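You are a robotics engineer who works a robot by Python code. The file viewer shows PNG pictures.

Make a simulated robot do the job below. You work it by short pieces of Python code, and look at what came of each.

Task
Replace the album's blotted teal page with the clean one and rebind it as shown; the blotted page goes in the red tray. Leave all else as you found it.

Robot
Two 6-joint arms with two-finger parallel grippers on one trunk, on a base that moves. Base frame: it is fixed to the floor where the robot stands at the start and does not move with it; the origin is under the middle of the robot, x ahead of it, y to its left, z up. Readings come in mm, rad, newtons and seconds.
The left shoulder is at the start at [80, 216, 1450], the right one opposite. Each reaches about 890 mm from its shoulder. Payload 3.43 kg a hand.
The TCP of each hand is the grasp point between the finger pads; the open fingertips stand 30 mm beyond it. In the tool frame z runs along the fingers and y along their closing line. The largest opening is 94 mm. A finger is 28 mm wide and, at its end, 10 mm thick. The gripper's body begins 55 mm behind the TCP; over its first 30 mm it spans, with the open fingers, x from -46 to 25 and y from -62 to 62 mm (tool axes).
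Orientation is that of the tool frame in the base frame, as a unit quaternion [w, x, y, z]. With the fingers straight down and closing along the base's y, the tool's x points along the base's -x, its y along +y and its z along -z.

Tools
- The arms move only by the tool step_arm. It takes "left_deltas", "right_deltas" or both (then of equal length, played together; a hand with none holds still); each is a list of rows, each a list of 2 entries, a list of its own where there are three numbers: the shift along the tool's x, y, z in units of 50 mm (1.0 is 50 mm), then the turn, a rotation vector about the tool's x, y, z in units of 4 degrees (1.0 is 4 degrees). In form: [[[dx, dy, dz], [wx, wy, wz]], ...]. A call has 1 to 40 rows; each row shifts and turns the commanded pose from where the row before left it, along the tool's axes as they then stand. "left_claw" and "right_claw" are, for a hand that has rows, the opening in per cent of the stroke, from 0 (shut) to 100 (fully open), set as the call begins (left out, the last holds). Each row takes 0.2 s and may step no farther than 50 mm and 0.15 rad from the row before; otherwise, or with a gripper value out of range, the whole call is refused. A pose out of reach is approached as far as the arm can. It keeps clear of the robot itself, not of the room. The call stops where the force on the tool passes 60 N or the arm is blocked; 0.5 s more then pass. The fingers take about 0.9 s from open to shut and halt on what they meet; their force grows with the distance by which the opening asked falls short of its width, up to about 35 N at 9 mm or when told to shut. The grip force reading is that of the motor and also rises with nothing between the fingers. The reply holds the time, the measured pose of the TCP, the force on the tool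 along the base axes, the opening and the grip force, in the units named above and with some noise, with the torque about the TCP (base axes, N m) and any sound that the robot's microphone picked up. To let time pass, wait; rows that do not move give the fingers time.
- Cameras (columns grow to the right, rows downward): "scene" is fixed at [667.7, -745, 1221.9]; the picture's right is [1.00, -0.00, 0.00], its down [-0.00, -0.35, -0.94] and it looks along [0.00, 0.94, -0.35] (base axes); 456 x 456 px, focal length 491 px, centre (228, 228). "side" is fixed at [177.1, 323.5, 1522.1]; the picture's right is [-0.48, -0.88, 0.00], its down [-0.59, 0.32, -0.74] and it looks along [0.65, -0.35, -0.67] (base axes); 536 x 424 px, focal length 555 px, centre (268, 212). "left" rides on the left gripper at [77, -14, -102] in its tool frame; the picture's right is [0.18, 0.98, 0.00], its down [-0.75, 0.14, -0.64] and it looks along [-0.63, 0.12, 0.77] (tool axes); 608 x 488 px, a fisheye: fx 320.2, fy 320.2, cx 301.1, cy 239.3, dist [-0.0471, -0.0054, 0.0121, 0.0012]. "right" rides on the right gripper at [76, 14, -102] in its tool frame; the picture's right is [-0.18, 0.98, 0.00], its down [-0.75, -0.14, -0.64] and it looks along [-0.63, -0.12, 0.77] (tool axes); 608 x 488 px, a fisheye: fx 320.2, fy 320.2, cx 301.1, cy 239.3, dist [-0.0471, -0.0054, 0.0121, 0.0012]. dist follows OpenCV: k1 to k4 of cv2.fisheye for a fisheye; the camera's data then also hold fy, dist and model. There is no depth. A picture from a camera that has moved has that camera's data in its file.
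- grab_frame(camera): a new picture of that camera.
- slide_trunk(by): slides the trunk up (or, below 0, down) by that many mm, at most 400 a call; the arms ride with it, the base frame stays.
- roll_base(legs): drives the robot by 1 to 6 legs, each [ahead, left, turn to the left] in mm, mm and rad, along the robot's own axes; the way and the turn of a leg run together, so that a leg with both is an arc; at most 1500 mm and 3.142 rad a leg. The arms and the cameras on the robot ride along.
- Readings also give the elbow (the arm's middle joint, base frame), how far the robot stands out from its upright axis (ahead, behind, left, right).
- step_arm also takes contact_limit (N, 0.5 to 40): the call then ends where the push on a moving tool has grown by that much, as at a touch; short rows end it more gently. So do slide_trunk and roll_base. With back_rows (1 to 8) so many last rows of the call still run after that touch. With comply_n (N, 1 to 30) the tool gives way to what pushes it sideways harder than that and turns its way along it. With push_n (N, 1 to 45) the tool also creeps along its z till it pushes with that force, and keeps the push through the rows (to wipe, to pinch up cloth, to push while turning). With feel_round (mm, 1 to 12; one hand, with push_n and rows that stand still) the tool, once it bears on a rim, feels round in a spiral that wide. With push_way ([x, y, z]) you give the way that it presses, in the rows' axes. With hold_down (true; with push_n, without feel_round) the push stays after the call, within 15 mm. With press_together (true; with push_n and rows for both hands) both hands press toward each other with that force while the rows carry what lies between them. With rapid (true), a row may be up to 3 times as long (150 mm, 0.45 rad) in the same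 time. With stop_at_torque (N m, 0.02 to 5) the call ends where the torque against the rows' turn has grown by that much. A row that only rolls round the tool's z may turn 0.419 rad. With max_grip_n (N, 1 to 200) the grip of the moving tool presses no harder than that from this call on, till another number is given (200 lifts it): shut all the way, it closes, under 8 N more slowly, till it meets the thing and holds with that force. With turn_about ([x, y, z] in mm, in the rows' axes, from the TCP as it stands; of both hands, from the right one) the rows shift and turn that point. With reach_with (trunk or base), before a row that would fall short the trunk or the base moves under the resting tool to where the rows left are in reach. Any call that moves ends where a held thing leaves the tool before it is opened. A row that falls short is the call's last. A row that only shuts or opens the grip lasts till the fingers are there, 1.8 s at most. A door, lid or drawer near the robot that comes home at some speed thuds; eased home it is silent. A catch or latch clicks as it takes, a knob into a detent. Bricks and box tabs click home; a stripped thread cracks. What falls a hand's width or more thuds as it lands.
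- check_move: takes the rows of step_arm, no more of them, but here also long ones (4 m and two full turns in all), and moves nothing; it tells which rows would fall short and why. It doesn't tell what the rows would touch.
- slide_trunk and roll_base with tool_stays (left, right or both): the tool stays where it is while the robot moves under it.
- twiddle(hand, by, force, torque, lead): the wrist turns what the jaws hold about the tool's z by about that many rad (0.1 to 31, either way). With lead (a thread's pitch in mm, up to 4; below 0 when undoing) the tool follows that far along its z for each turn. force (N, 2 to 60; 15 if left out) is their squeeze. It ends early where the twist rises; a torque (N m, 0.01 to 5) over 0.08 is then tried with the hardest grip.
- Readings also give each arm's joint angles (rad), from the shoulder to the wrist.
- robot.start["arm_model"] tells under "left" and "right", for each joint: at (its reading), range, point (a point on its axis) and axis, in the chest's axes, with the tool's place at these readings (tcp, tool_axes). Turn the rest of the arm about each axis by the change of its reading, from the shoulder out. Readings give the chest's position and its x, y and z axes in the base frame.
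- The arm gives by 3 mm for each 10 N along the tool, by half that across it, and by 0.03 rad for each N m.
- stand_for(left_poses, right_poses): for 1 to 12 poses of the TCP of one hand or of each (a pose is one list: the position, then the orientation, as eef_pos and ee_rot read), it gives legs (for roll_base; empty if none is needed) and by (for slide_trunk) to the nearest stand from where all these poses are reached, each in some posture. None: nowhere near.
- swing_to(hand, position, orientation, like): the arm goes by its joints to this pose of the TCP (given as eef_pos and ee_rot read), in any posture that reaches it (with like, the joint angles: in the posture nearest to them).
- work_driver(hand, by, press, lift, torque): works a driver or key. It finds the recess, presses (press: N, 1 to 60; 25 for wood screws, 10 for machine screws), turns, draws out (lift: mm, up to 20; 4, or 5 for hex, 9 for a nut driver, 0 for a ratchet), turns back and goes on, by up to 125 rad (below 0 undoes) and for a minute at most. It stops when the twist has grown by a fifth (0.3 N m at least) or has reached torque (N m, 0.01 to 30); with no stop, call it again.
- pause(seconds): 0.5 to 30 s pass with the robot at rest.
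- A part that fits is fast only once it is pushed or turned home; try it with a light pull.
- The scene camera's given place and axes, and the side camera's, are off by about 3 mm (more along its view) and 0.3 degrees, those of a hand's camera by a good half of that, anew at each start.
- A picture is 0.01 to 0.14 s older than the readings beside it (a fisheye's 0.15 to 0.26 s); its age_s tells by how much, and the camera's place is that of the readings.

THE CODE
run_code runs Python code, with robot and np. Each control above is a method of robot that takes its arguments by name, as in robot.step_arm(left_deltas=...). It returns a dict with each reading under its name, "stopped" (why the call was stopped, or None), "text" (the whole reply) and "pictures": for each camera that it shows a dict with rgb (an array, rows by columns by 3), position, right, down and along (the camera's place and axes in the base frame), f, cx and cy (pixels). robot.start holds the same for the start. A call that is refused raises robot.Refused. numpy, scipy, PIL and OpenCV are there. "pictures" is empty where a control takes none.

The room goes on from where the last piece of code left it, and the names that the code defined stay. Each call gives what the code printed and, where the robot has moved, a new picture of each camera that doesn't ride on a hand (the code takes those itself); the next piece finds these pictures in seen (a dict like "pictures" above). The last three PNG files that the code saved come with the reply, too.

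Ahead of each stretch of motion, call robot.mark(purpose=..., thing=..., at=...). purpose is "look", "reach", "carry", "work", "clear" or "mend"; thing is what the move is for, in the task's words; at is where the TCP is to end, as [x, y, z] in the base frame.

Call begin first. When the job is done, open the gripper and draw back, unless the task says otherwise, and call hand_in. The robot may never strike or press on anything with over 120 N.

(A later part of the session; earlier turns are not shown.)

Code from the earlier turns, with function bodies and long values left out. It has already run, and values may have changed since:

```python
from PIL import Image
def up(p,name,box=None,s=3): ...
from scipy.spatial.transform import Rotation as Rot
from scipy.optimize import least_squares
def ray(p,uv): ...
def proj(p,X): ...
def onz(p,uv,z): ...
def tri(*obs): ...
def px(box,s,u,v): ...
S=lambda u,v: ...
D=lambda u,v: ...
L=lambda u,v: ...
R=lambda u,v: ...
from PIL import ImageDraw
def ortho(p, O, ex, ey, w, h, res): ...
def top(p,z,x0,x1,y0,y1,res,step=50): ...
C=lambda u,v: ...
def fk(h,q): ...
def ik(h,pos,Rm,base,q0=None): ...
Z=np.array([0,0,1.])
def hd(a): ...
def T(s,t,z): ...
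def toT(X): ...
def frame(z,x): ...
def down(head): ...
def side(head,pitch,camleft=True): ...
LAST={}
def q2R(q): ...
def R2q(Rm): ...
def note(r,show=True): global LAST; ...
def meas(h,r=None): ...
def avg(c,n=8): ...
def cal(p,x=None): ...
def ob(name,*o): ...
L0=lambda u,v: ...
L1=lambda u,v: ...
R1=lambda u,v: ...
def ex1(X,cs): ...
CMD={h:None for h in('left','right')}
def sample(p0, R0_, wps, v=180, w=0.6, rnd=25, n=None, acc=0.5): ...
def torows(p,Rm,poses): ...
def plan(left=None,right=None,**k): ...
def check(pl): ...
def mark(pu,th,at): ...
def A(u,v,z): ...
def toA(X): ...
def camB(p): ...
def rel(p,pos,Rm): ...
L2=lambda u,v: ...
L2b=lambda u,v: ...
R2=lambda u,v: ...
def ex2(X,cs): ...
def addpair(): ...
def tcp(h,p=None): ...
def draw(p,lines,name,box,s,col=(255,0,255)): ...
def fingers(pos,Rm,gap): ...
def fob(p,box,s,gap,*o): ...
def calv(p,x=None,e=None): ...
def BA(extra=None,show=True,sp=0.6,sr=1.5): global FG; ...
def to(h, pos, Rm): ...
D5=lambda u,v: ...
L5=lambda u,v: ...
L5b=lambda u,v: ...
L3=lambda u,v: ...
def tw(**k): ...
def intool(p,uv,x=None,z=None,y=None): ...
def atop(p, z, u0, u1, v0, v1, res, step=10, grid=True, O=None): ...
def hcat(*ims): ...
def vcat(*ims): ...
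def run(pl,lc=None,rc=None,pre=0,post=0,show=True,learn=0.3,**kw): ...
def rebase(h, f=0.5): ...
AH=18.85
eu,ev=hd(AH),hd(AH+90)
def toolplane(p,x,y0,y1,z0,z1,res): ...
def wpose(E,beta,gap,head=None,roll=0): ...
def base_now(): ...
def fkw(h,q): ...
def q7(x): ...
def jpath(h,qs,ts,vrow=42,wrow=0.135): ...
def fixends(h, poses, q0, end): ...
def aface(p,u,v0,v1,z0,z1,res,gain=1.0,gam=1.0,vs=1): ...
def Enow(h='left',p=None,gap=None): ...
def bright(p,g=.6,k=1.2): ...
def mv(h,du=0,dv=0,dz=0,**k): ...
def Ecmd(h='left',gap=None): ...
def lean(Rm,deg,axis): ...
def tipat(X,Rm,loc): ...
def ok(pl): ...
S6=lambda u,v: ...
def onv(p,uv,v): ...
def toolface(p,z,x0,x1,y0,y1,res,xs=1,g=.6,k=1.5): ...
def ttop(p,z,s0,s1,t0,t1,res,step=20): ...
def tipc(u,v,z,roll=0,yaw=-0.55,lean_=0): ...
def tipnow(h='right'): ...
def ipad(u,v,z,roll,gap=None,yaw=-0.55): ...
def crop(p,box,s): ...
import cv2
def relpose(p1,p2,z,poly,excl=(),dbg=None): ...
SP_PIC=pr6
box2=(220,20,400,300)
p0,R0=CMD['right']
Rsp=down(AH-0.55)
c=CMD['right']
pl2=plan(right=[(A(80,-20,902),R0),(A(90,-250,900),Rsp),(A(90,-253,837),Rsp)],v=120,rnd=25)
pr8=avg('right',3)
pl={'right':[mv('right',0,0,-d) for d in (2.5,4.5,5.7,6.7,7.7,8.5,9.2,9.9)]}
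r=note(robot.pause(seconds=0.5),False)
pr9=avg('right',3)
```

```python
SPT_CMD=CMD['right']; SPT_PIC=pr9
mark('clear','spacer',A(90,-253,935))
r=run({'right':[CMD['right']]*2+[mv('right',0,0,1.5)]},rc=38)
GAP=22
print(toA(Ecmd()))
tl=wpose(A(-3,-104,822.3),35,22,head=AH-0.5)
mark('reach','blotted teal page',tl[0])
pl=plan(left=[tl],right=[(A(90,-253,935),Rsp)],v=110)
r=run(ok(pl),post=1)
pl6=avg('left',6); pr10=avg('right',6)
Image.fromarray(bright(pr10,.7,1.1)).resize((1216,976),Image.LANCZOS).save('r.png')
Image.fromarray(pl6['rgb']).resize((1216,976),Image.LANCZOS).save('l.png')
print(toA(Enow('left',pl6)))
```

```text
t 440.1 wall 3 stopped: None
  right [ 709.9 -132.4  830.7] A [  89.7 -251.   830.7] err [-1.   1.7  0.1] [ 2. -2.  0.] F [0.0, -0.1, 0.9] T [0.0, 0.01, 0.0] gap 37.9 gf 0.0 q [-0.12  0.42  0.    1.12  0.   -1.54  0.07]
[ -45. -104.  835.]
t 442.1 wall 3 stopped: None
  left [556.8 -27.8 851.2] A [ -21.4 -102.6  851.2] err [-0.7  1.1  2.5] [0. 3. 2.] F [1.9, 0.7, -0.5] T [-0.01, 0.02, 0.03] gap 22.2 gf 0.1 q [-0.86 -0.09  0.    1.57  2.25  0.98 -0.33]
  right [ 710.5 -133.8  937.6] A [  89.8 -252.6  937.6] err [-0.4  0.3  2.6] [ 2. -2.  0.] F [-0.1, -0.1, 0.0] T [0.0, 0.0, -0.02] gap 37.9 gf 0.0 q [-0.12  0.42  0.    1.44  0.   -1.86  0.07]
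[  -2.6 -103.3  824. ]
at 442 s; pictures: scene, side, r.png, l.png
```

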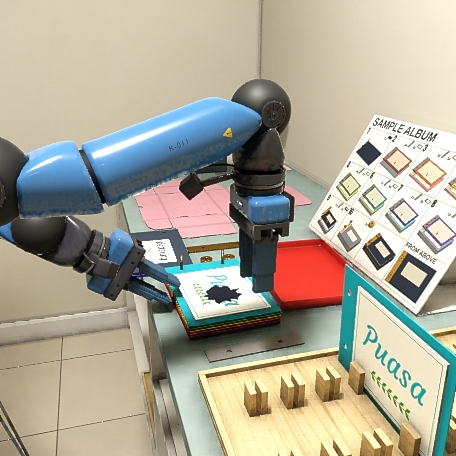

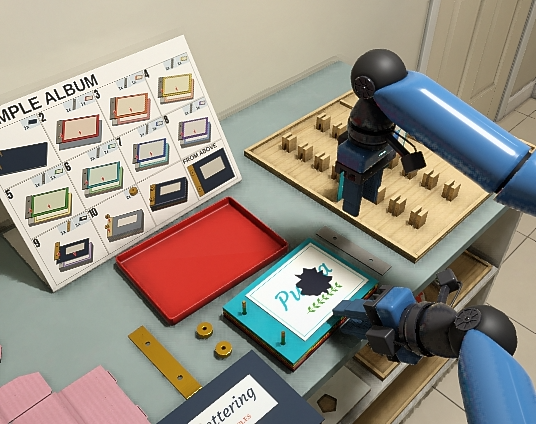

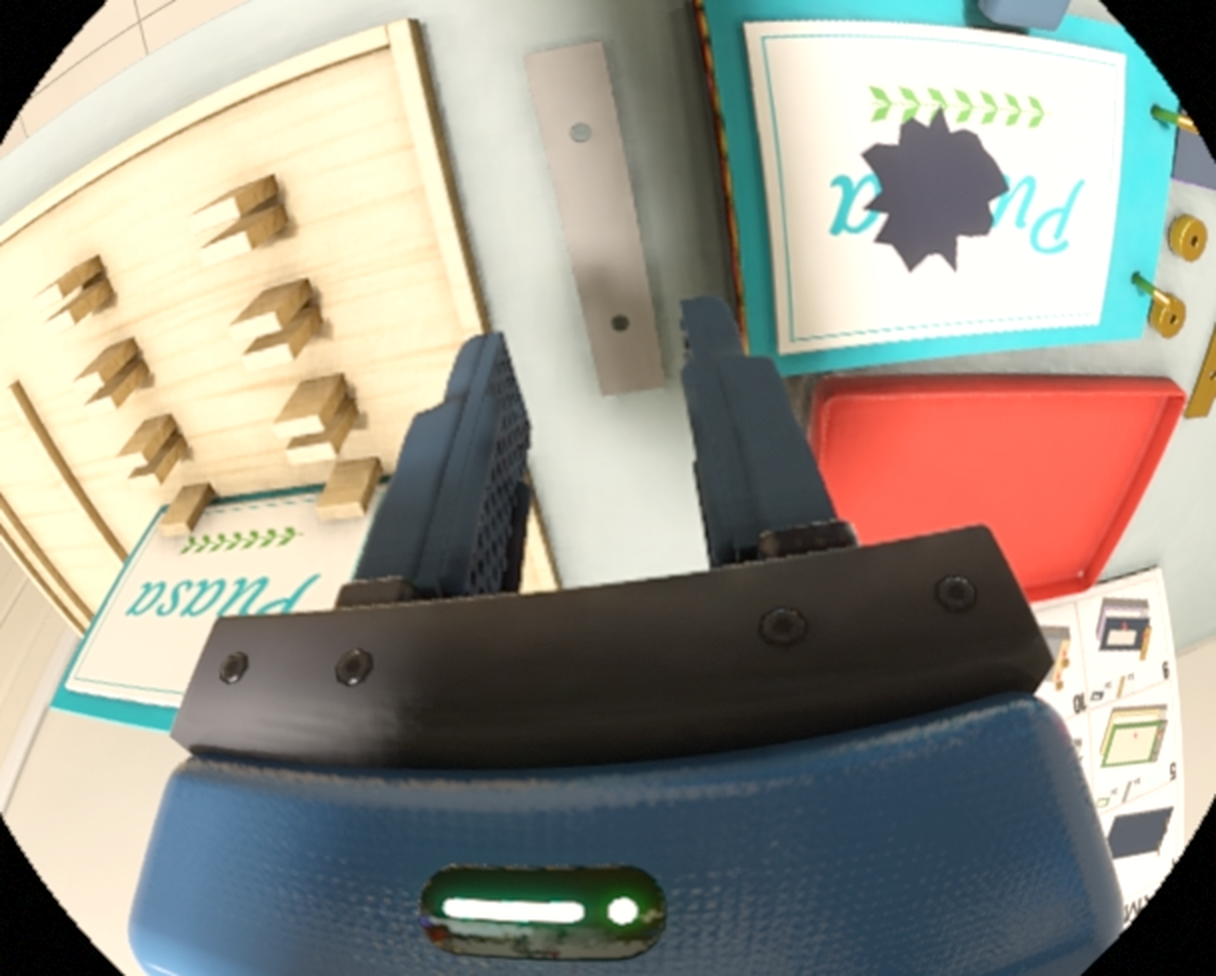

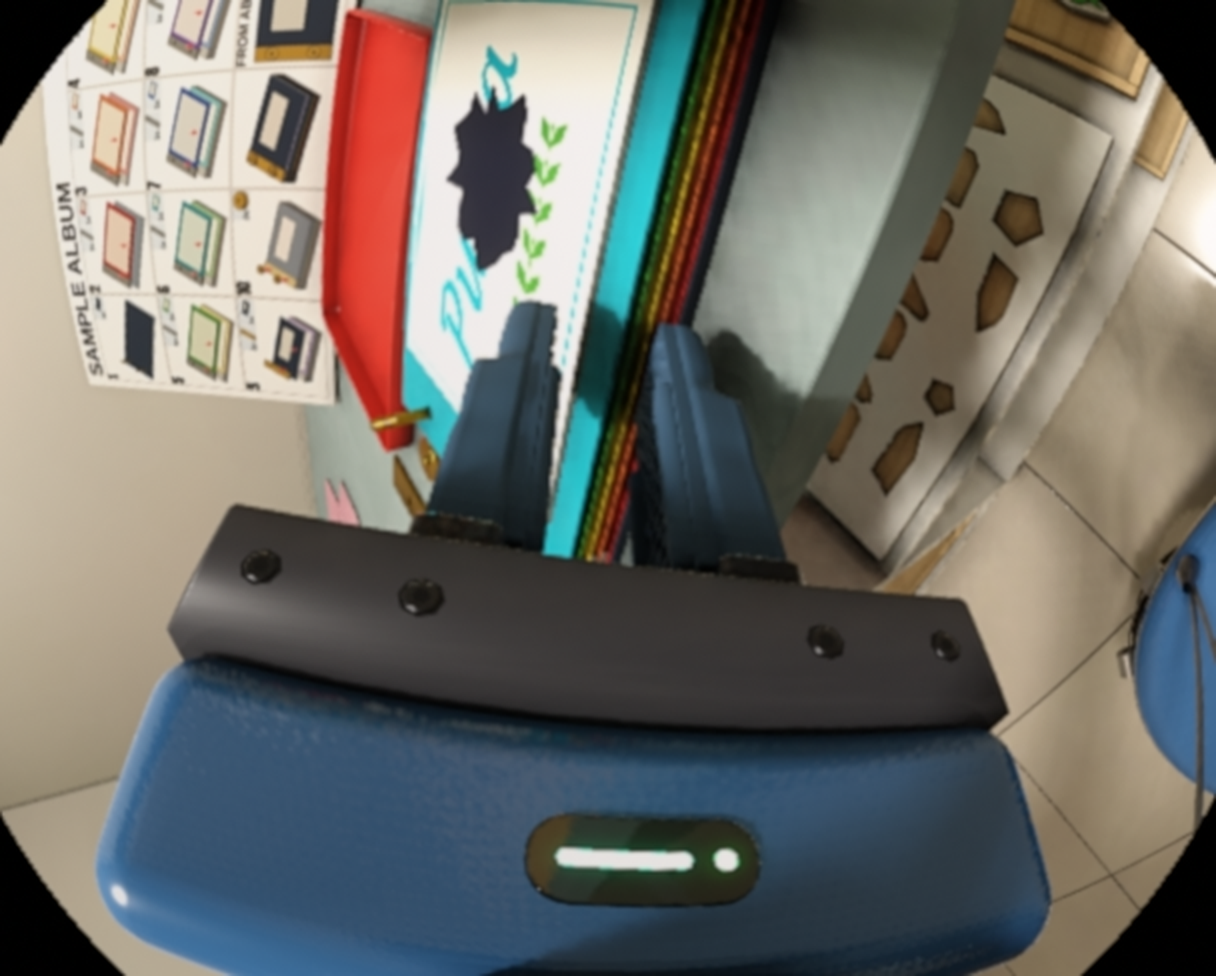

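```python
def movecam(c,x):
    q=dict(c); R_=Rot.from_rotvec(x[3:]/1000).as_matrix(); q['position']=c['position']+x[:3]
    for k in('right','down','along'): q[k]=R_@c[k]
    return q
def regpose(cref,p2,z,u0,u1,v0,v1,res=0.3,excl=(),dbg=None,it=3,blur=(1.5,1.0),win=31):
    # pose of picture p2 against the print seen in the reference (calibrated picture cref), plane z
    c2=cal(p2); c20=c2
    o=lambda c:cv2.cvtColor(ortho(c,A(u1,v1,z),-ev,-eu,v1-v0,u1-u0,res).astype(np.uint8),cv2.COLOR_RGB2GRAY)
    nm=lambda g,b:cv2.normalize(cv2.GaussianBlur(g.astype(np.float32),(0,0),b)/(cv2.GaussianBlur(cv2.dilate(g,np.ones((61,61),np.uint8)).astype(np.float32),(0,0),20)+1),None,0,255,cv2.NORM_MINMAX).astype(np.uint8)
    g1=nm(o(cref),blur[0]); X=lambda xy:A(u1-xy[1]*res,v1-xy[0]*res,z)
    f=cv2.goodFeaturesToTrack(g1,200,0.02,8,blockSize=9)[:,0]
    keep=[]
    for xy in f:
        uv=proj(c2,X(xy)); good=8<uv[0]<600 and 8<uv[1]<480 and 12<xy[0]<g1.shape[1]-12 and 12<xy[1]<g1.shape[0]-12
        for e in excl: good=good and cv2.pointPolygonTest(np.array(e,np.float32),(float(uv[0]),float(uv[1])),False)<0
        if good: keep.append(xy)
    f=np.array(keep,np.float32)[:,None]; x=np.zeros(6)
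    for k in range(it):
        g2=nm(o(c2),blur[1]); f2,st,er=cv2.calcOpticalFlowPyrLK(g1,g2,f,None,winSize=(win,win),maxLevel=2 if k==0 else 0,criteria=(3,50,0.001))
        s=st[:,0]==1; P3=[X(a) for a in f[s,0]]; uv=[proj(c2,X(a)) for a in f2[s,0]]
        r=least_squares(lambda x:np.r_[np.concatenate([proj(movecam(c20,x),a)-b for a,b in zip(P3,uv)]),x[3:]/20],x,loss='soft_l1',f_scale=.2); x=r.x; c2=movecam(c20,x)
    if dbg:
        g2=nm(o(c2),blur[1]); im=np.dstack([g1,g2,g2]).copy()
        for a in f[:,0]: cv2.circle(im,(int(a[0]),int(a[1])),2,(0,160,0))
        Image.fromarray(im).save(dbg)
    pos,Rm=tcp(p2['cam'],p2); R_=Rot.from_rotvec(x[3:]/1000).as_matrix()
    pos2=c2['position']+R_@(pos-c20['position'])
    print('reg n',s.sum(),'res',np.median(np.abs(r.fun)).round(2),'shift',(toA(pos2)-toA(pos)).round(1),'rot',x[3:].round(1))
    return c2,pos2,R_@Rm
LEX=[[(245,145),(283,145),(290,300),(200,300),(205,250)],[(0,245),(608,290),(608,488),(0,488)]]
REF=cal(SP_PIC)
atop(REF,827.3,0,160,-215,10,0.2).save('r.png')
c2,pos2,R2=regpose(REF,pl6,827.3,12,146,-200,-60,excl=LEX,dbg='a.png')
print('E',toA(pos2+R2@[0,11.25,30]))
```

```text
reg n 118 res 0.15 shift [-2.3  0.7 -0.2] rot [-2.4 -0.2 -0.2]
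E [  -4.9 -102.7  824. ]
at 442 s; pictures: r.png, a.png
```

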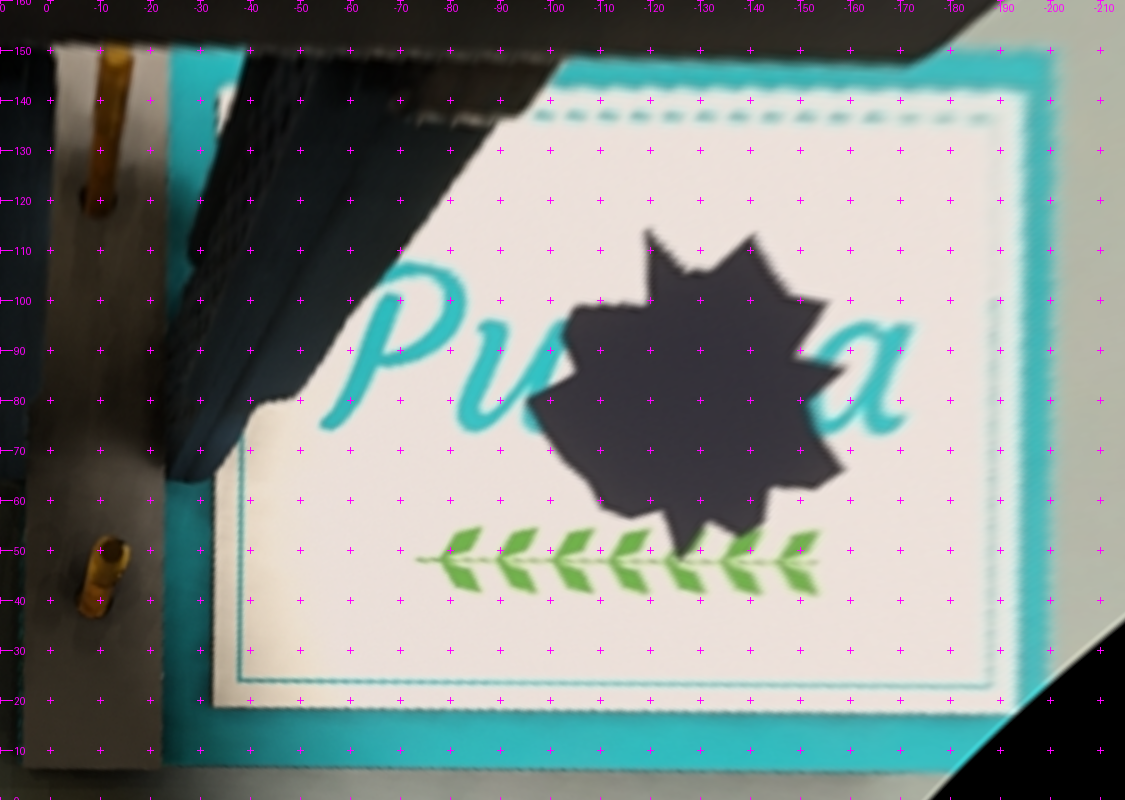

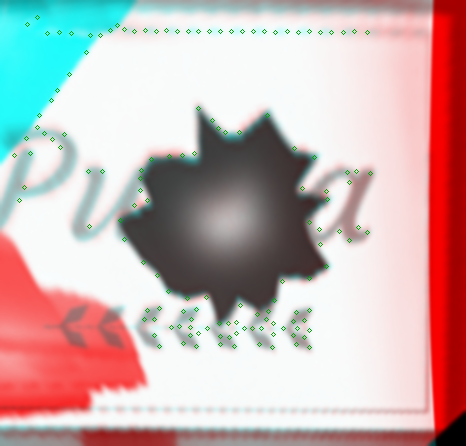

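```python
im=aface(c2,6.2,-150,-60,796,836,0.05,gain=1.3,gam=.7,vs=1.6); im.save('a.png')
# lower finger's tip edge in tool coordinates, as seen
toolface(pl6,30,-20,20,0,28,0.05).save('b.png')
```

```text
at 442 s; pictures: a.png, b.png
```

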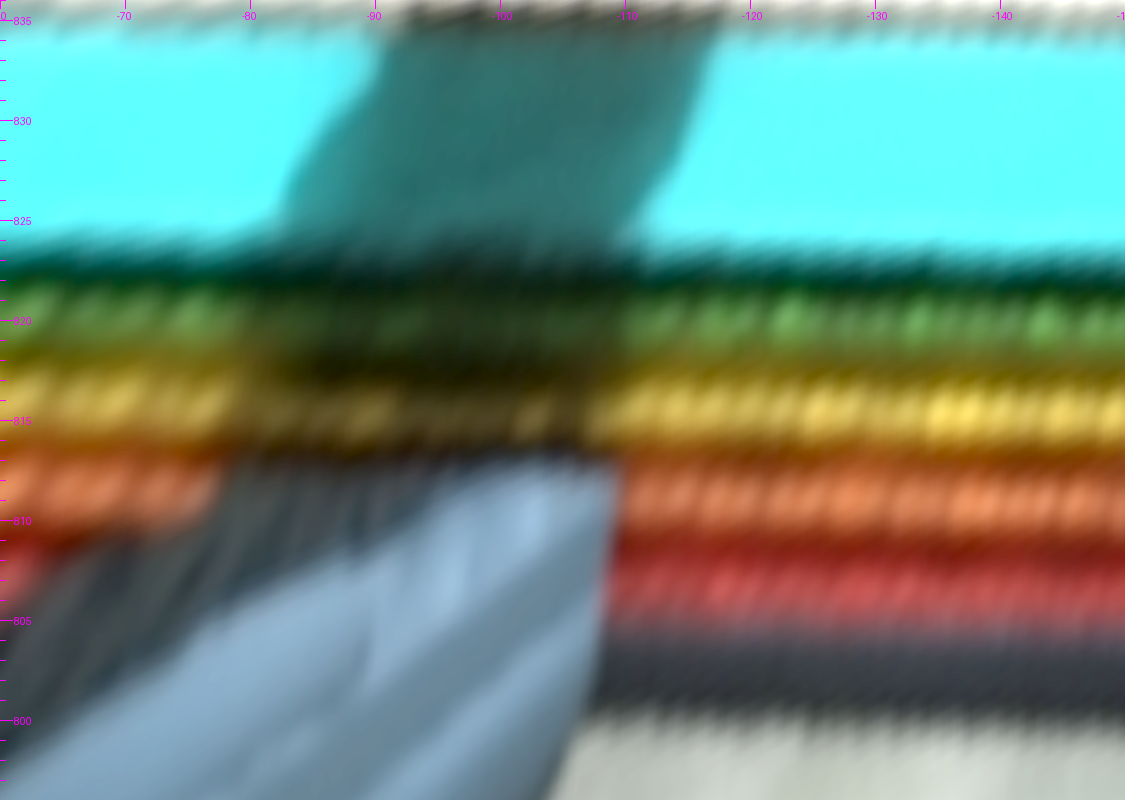

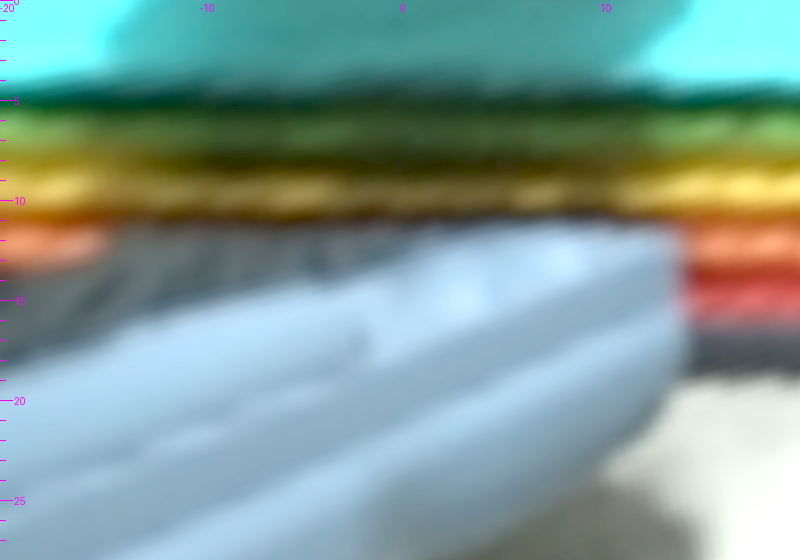

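```python
pl=plan(left=[mv('left',8.4,-1.5,-2.5)],v=15,acc=.3)
r=run(ok(pl),post=3)
pl7=avg('left',8)
c2,pos2,R2=regpose(REF,pl7,827.3,12,146,-200,-60,excl=LEX)
print('E',toA(pos2+R2@[0,11.25,30]), toA(Enow('left',pl7)))
aface(c2,6.2,-150,-60,796,836,0.05,gain=1.3,gam=.7,vs=1.6).save('a.png')
```

```text
t 443.8 wall 1 stopped: None
  left [565.7 -27.4 848.2] A [ -12.9 -105.1  848.2] err [-0.2  0.2  2. ] [0. 3. 2.] F [0.14, 0.14, 0.12] T [0.0, 0.02, 0.0] gap 22.2 gf 0.1 q [-0.84 -0.07  0.    1.54  2.26  0.96 -0.34]
reg n 111 res 0.15 shift [-2.1  1.4  0.4] rot [-3.   2.1 -4.9]
E [   4.4 -105.   822.1] [   6.5 -106.3  821.7]
at 444 s; pictures: scene, side, a.png
```

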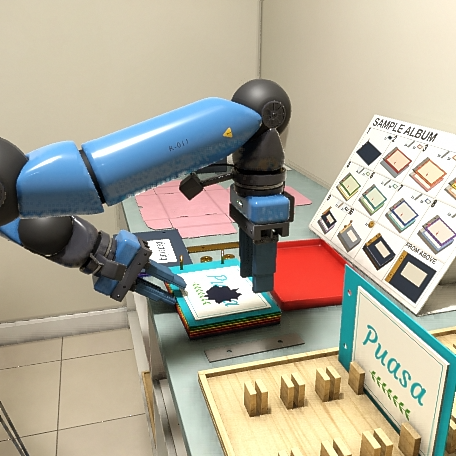

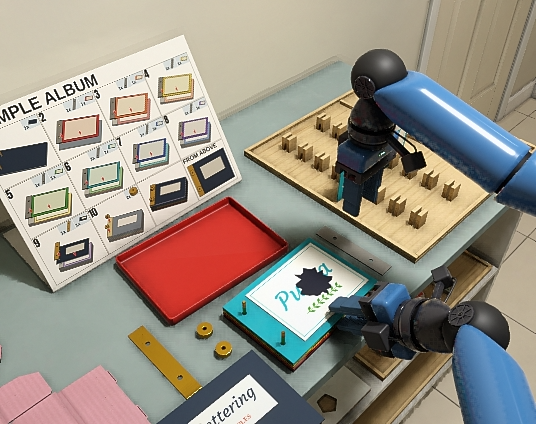

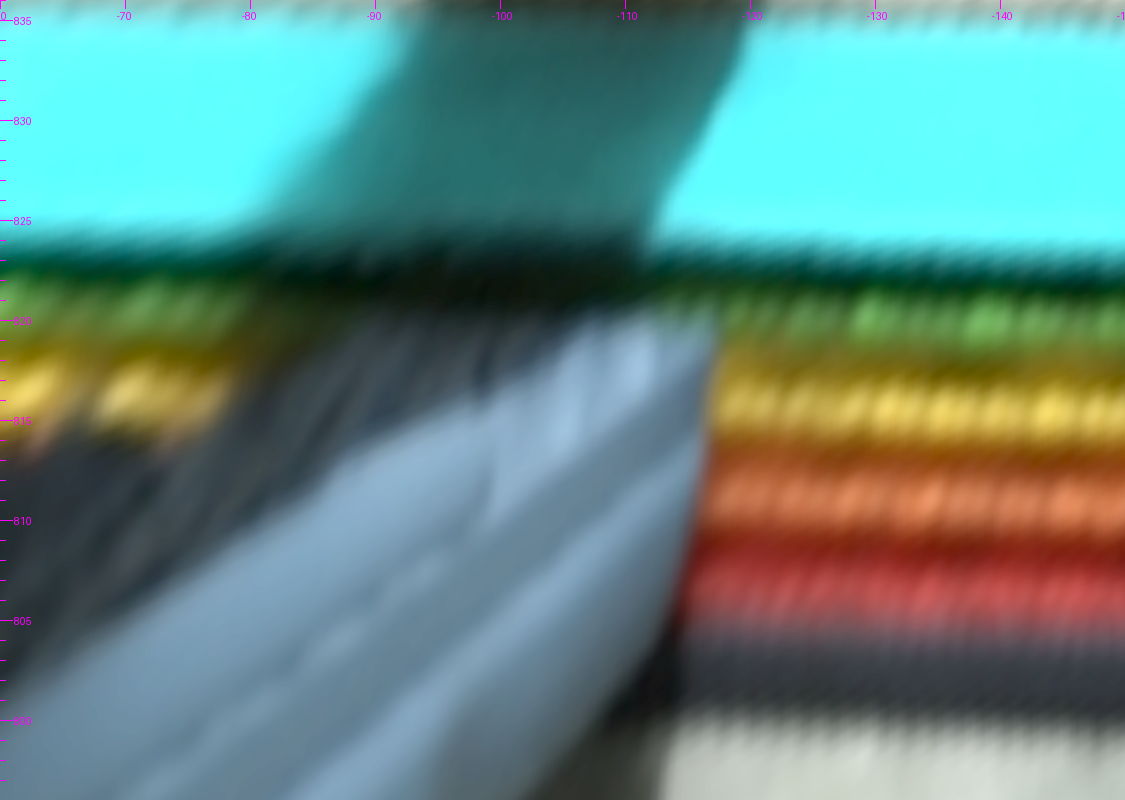

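```python
pl={'left':[mv('left',.6,0,-.6),mv('left',1.4,0,-.8),mv('left',2.2,0,-.8),mv('left',2.9,0,-.7)]}
r=run(ok(pl),post=4)
pl8=avg('left',8)
c2,pos2,R2=regpose(REF,pl8,827.3,12,146,-200,-60,excl=LEX)
print('E',toA(pos2+R2@[0,11.25,30]), toA(Enow('left',pl8)))
aface(c2,6.2,-150,-60,796,836,0.05,gain=1.3,gam=.7,vs=1.6).save('a.png')
bl=(290,110,380,220); hcat(crop(bright(pl7),bl,8),crop(bright(pl8),bl,8)).save('b.png')
```

```text
t 445.5 wall 6 stopped: None
  left [568.1 -26.5 848.6] A [ -10.3 -105.   848.6] err [-0.6  0.2  3.1] [0. 3. 2.] F [-0.98, -1.3, 0.51] T [-0.02, 0.02, 0.0] gap 22.4 gf 0.1 q [-0.83 -0.07  0.    1.53  2.26  0.96 -0.34]
reg n 108 res 0.14 shift [-3.6  1.7  1.6] rot [-2.3  2.7 -2.2]
E [   5.6 -105.2  821.4] [   9.1 -106.8  819.7]
at 446 s; pictures: scene, side, a.png, b.png
```

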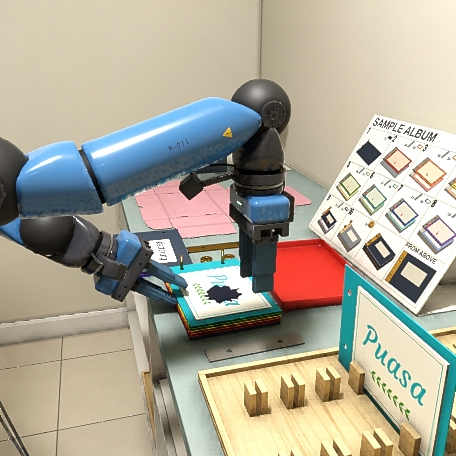

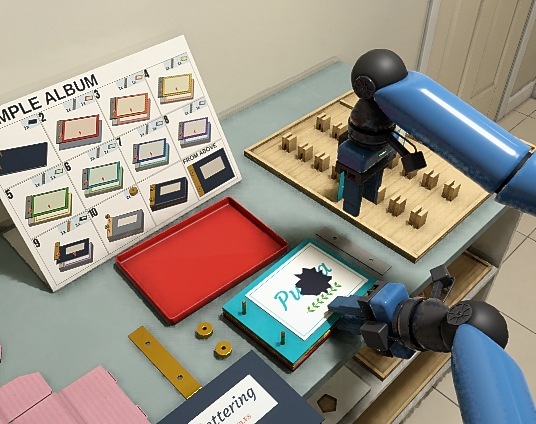

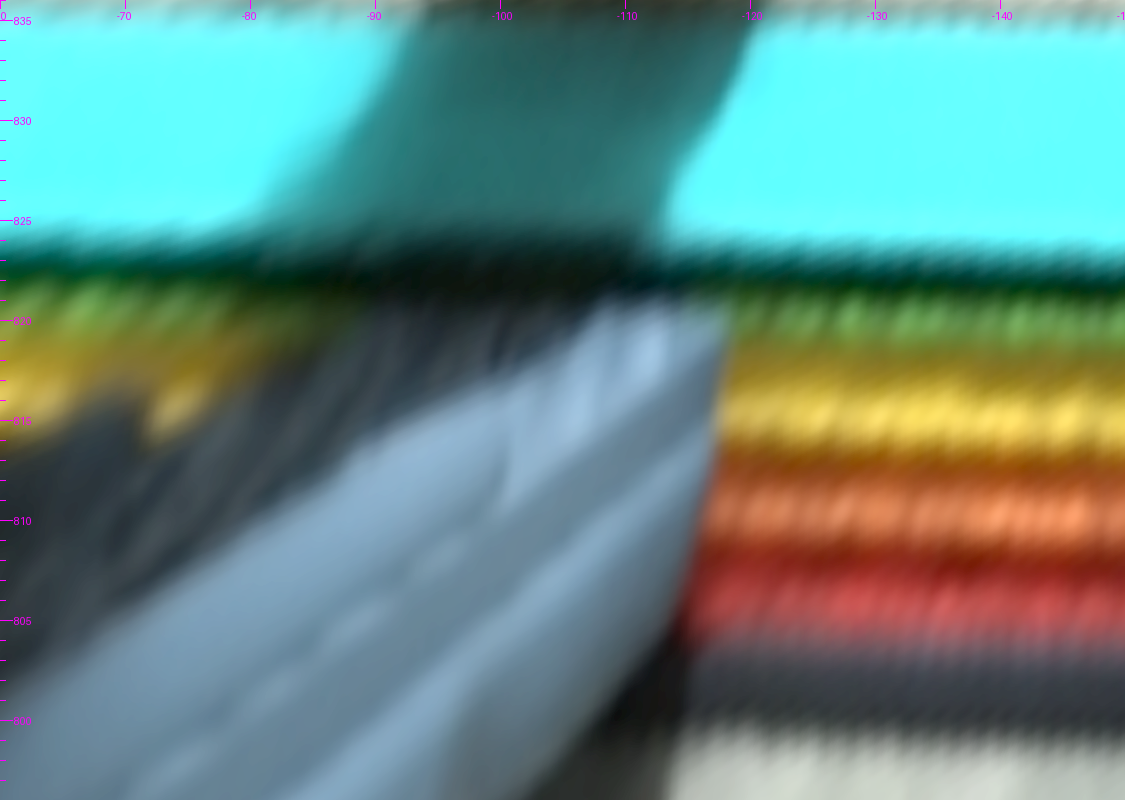

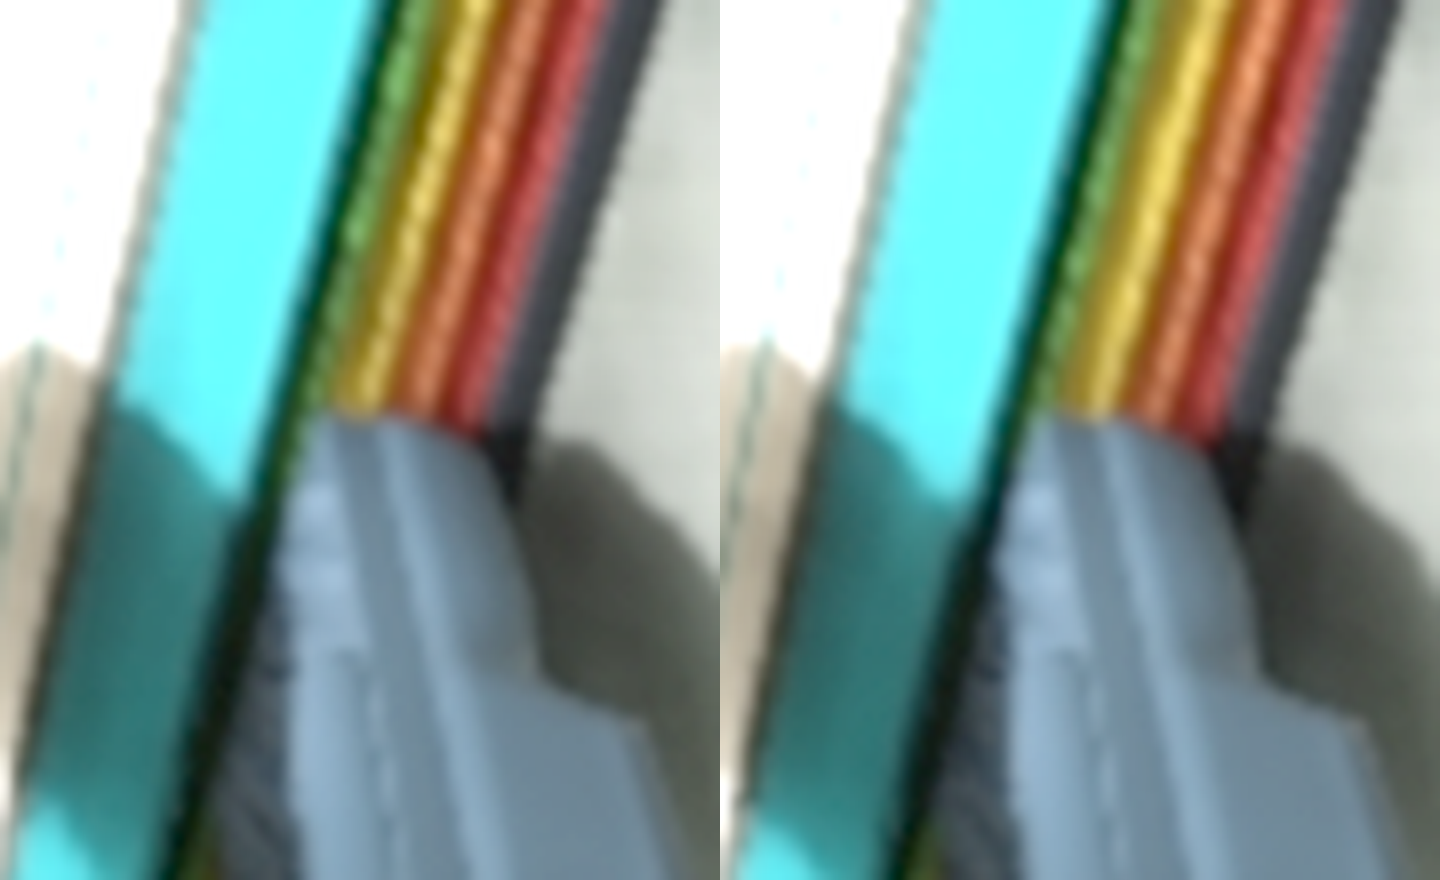

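```python
mark('work','blotted teal page (raise its edge)',mv('left',2.3,0,7.6)[0])
pl={'left':[mv('left',a,0,b) for a,b in ((0,1.2),(.4,2.4),(1.0,3.6),(1.6,4.8),(2.1,6.2),(2.4,7.6))]}
r=run(ok(pl),post=3)
pl9=avg('left',6)
c2,pos2,R2=regpose(REF,pl9,827.3,12,146,-200,-60,excl=LEX)
print('E',toA(pos2+R2@[0,11.25,30]), toA(Enow('left',pl9)))
aface(cal(pl9),9,-150,-60,796,836,0.05,gain=1.3,gam=.7,vs=1.6).save('a.png')
hcat(crop(bright(pl8),bl,8),crop(bright(pl9),bl,8)).save('b.png')
```

```text
t 447.4 wall 5 stopped: None
  left [569.5 -25.7 855.1] A [  -8.7 -104.7  855.1] err [-1.5  0.2  2. ] [0. 3. 2.] F [-0.42, -0.01, -0.33] T [0.01, -0.01, 0.01] gap 22.4 gf 0.3 q [-0.83 -0.06  0.    1.56  2.27  0.97 -0.37]
reg n 113 res 0.18 shift [-6.2  3.4 -6.8] rot [ 11.4 -44.6 -20.8]
E [   5.7 -104.6  822.9] [  10.7 -107.5  828.7]
at 447 s; pictures: scene, side, a.png, b.png
```

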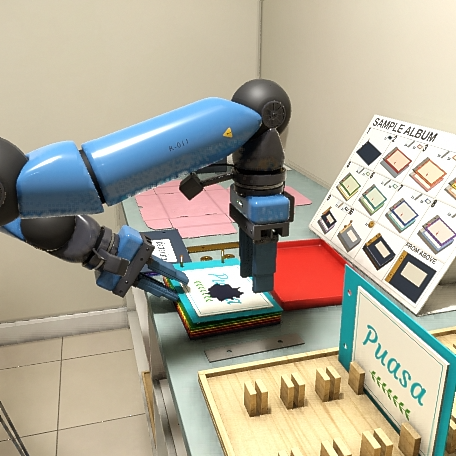

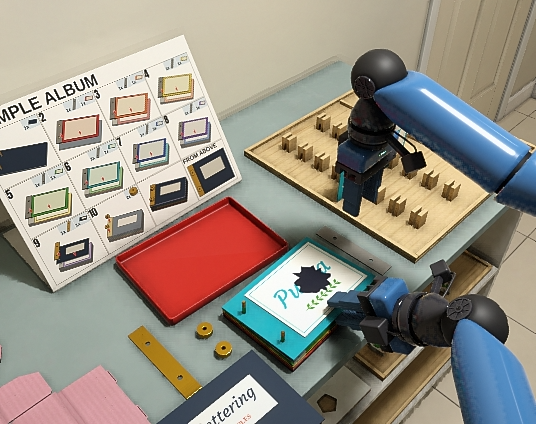

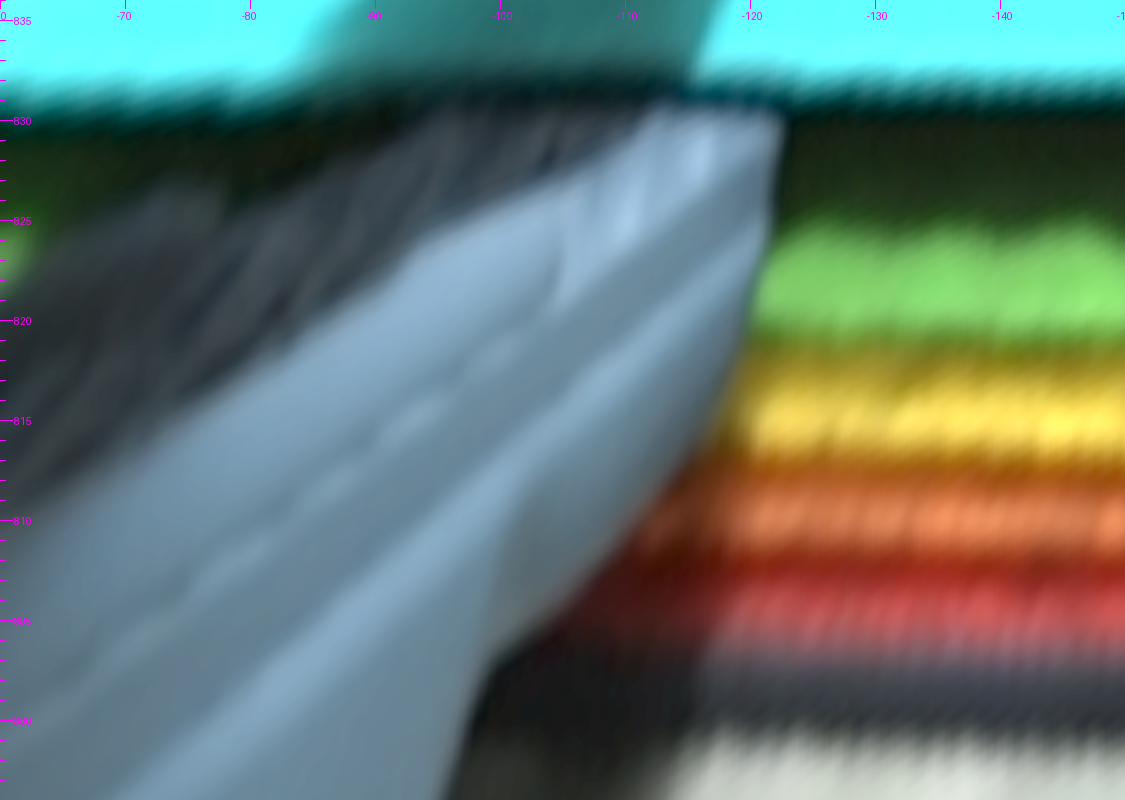

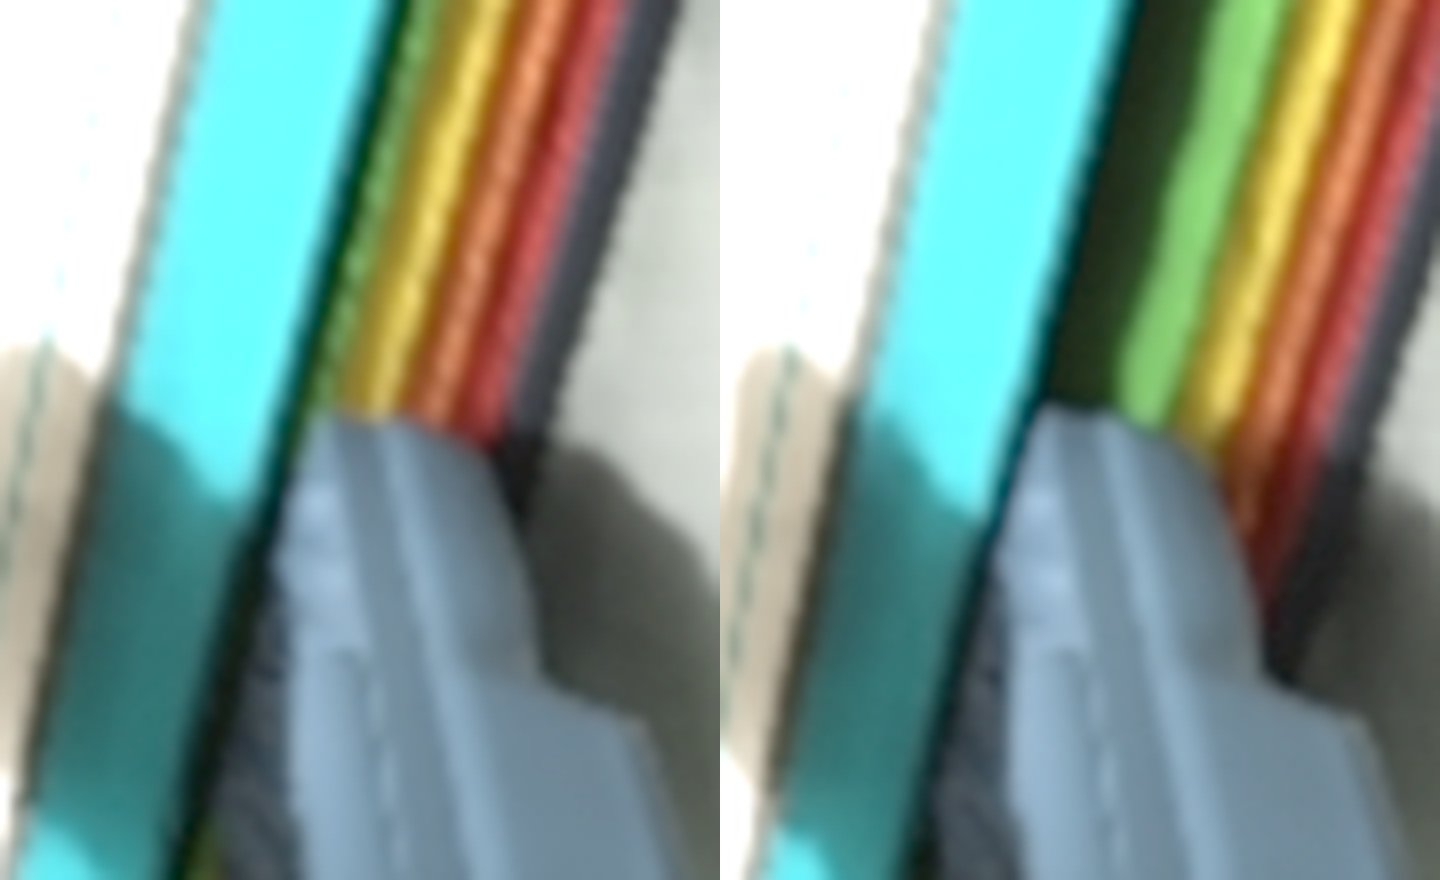

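```python
E0=Ecmd(); print(toA(E0))
HL=AH-0.5
N=12; fs=np.array([.02,.06,.13,.22,.33,.45,.57,.69,.8,.89,.96,1.0])
dus=[.8,1.6,2.2,2.7,3.1,3.5,3.9,4.3,4.8,5.3,5.8,6.2]
pl={'left':[wpose(E0+du*eu+4.6*min(1,f*1.15)*Z,35-29*f,22,head=HL) for f,du in zip(fs,dus)]}
mark('reach','blotted teal page',pl['left'][-1][0])
r=run(ok(pl),post=2)
pl10=avg('left',6); pr11=avg('right',4)
print(toA(Enow('left',pl10)))
hcat(crop(bright(pl9),(230,60,400,300),4),crop(bright(pl10),(230,60,400,300),4)).save('b.png')
hcat(atop(cal(pr10),827.3,0,170,-225,15,0.35),atop(cal(pr11),830,0,170,-225,15,0.35)).save('a.png')
```

```text
[  10.7 -105.5  826.7]
t 450.3 wall 16 stopped: None
  left [566.5 -25.9 847. ] A [ -11.6 -103.9  847. ] err [-0.3  1.3  1.4] [-2.  1.  3.] F [-0.03, -0.03, -0.39] T [-0.04, 0.02, -0.03] gap 22.4 gf 0.0 q [-0.93 -0.02  0.    1.16  1.41  1.    0.45]
[  17.6 -105.9  832.1]
at 450 s; pictures: scene, side, b.png, a.png
```

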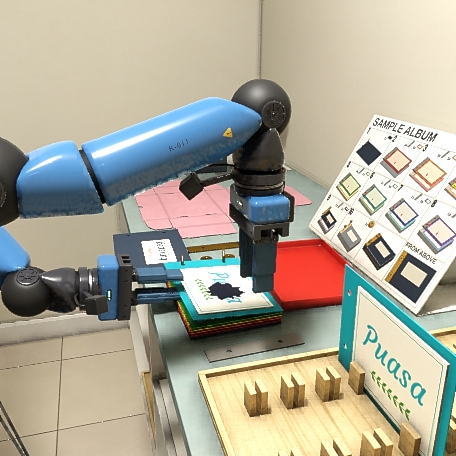

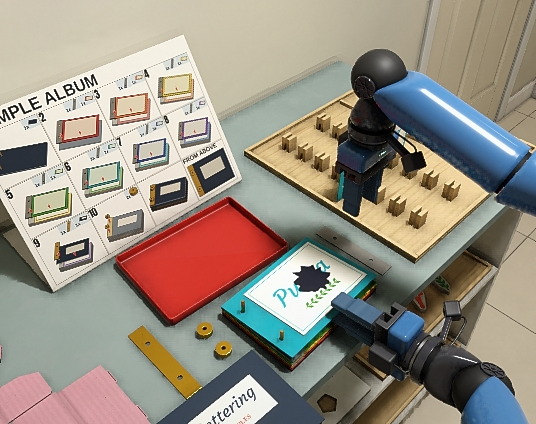

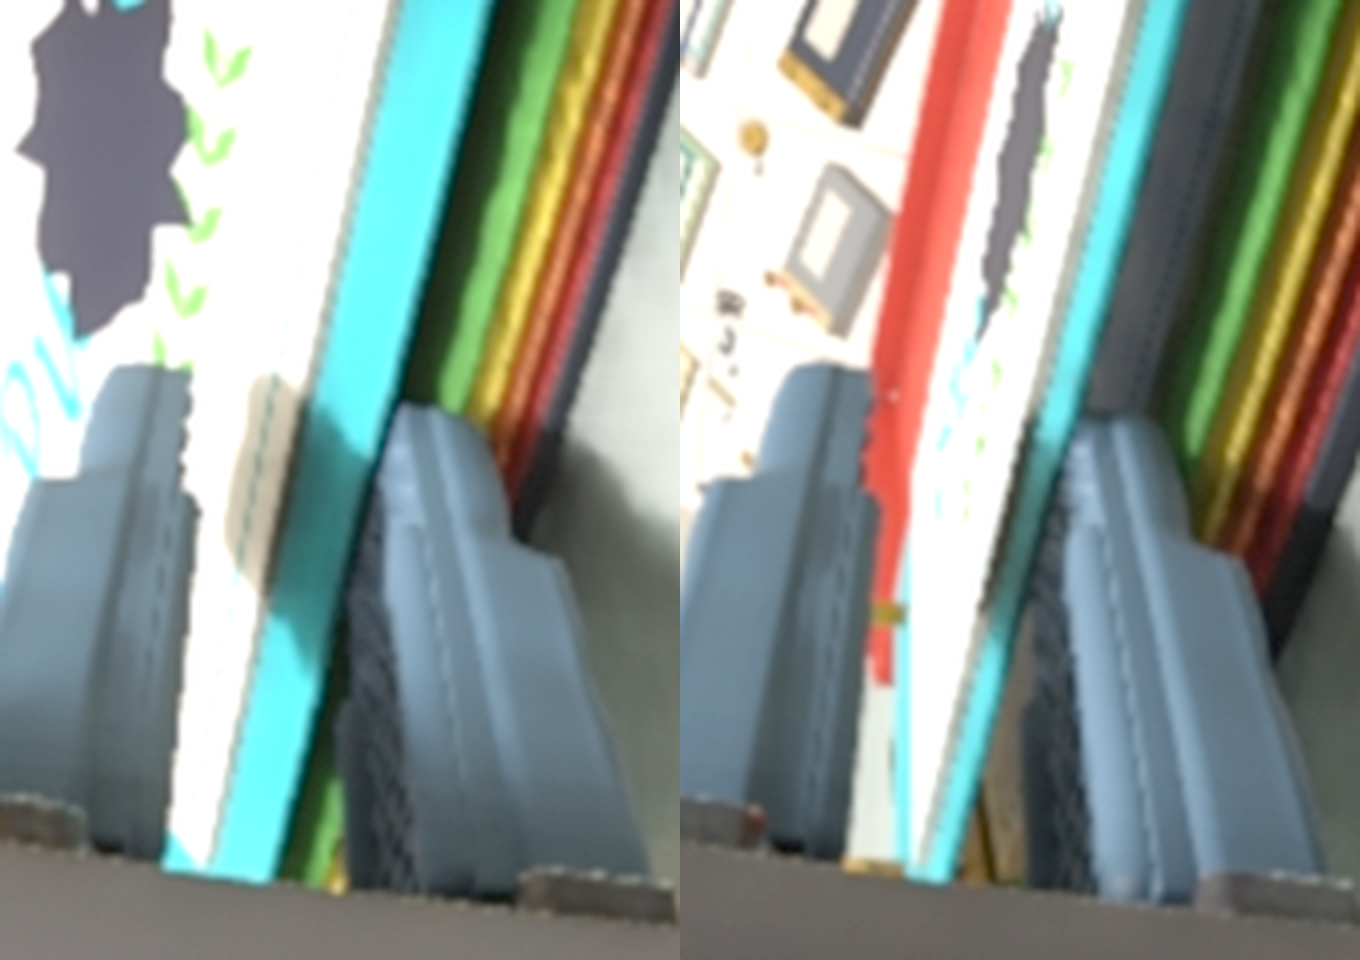

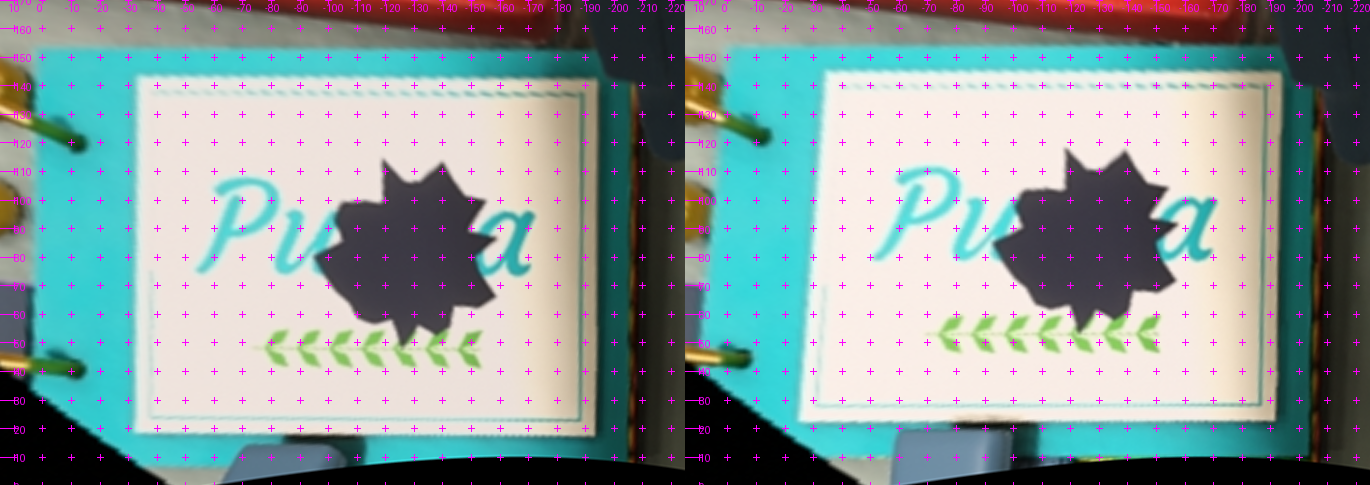

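```python
def padplane(p,y,x0,x1,z0,z1,res,g=.6,k=1.3):
    pos,Rm=tcp(p['cam'],p); a=ortho(cal(p),pos+Rm@np.array([x0,y,z1]),Rm[:,0],-Rm[:,2],x1-x0,z1-z0,res)
    im=Image.fromarray((np.clip((a/255.)**g*k,0,1)*255).astype(np.uint8)); d=ImageDraw.Draw(im)
    for z in range(z0,z1+1,5):
        Y=(z1-z)/res; d.line([(0,Y),(12,Y)],fill=(255,0,255)); d.text((14,Y-5),str(z),fill=(255,0,255))
    for x in range(x0,x1+1,10): d.text(((x-x0)/res,2),str(x),fill=(255,0,255))
    return im
padplane(pl10,11.3,-40,40,-10,60,0.1).save('a.png')
ps=avg('side',3)
ttop(cal(ps),816,180,440,-130,190,0.35).save('b.png')
ttop(cal(pr11),816,180,440,-130,190,0.35).save('r.png')
for b,z in((35,873),(45,840),(60,812)):
    p_,R_=wpose(T(265,22,z),b,30,head=13); print(b,toA(T(265,22,z)),ik('left',p_,R_,base_now(),q0=LAST['left_joint angles']))
```

```text
35 [228.  -61.1 873. ] [array([-0.36,  0.33,  1.2 ,  2.7 ,  0.64, -1.02])]
45 [228.  -61.1 840. ] [array([-0.35,  0.42,  1.05,  2.82,  0.73, -1.11])]
60 [228.  -61.1 812. ] []
at 450 s; pictures: a.png, b.png, r.png
```

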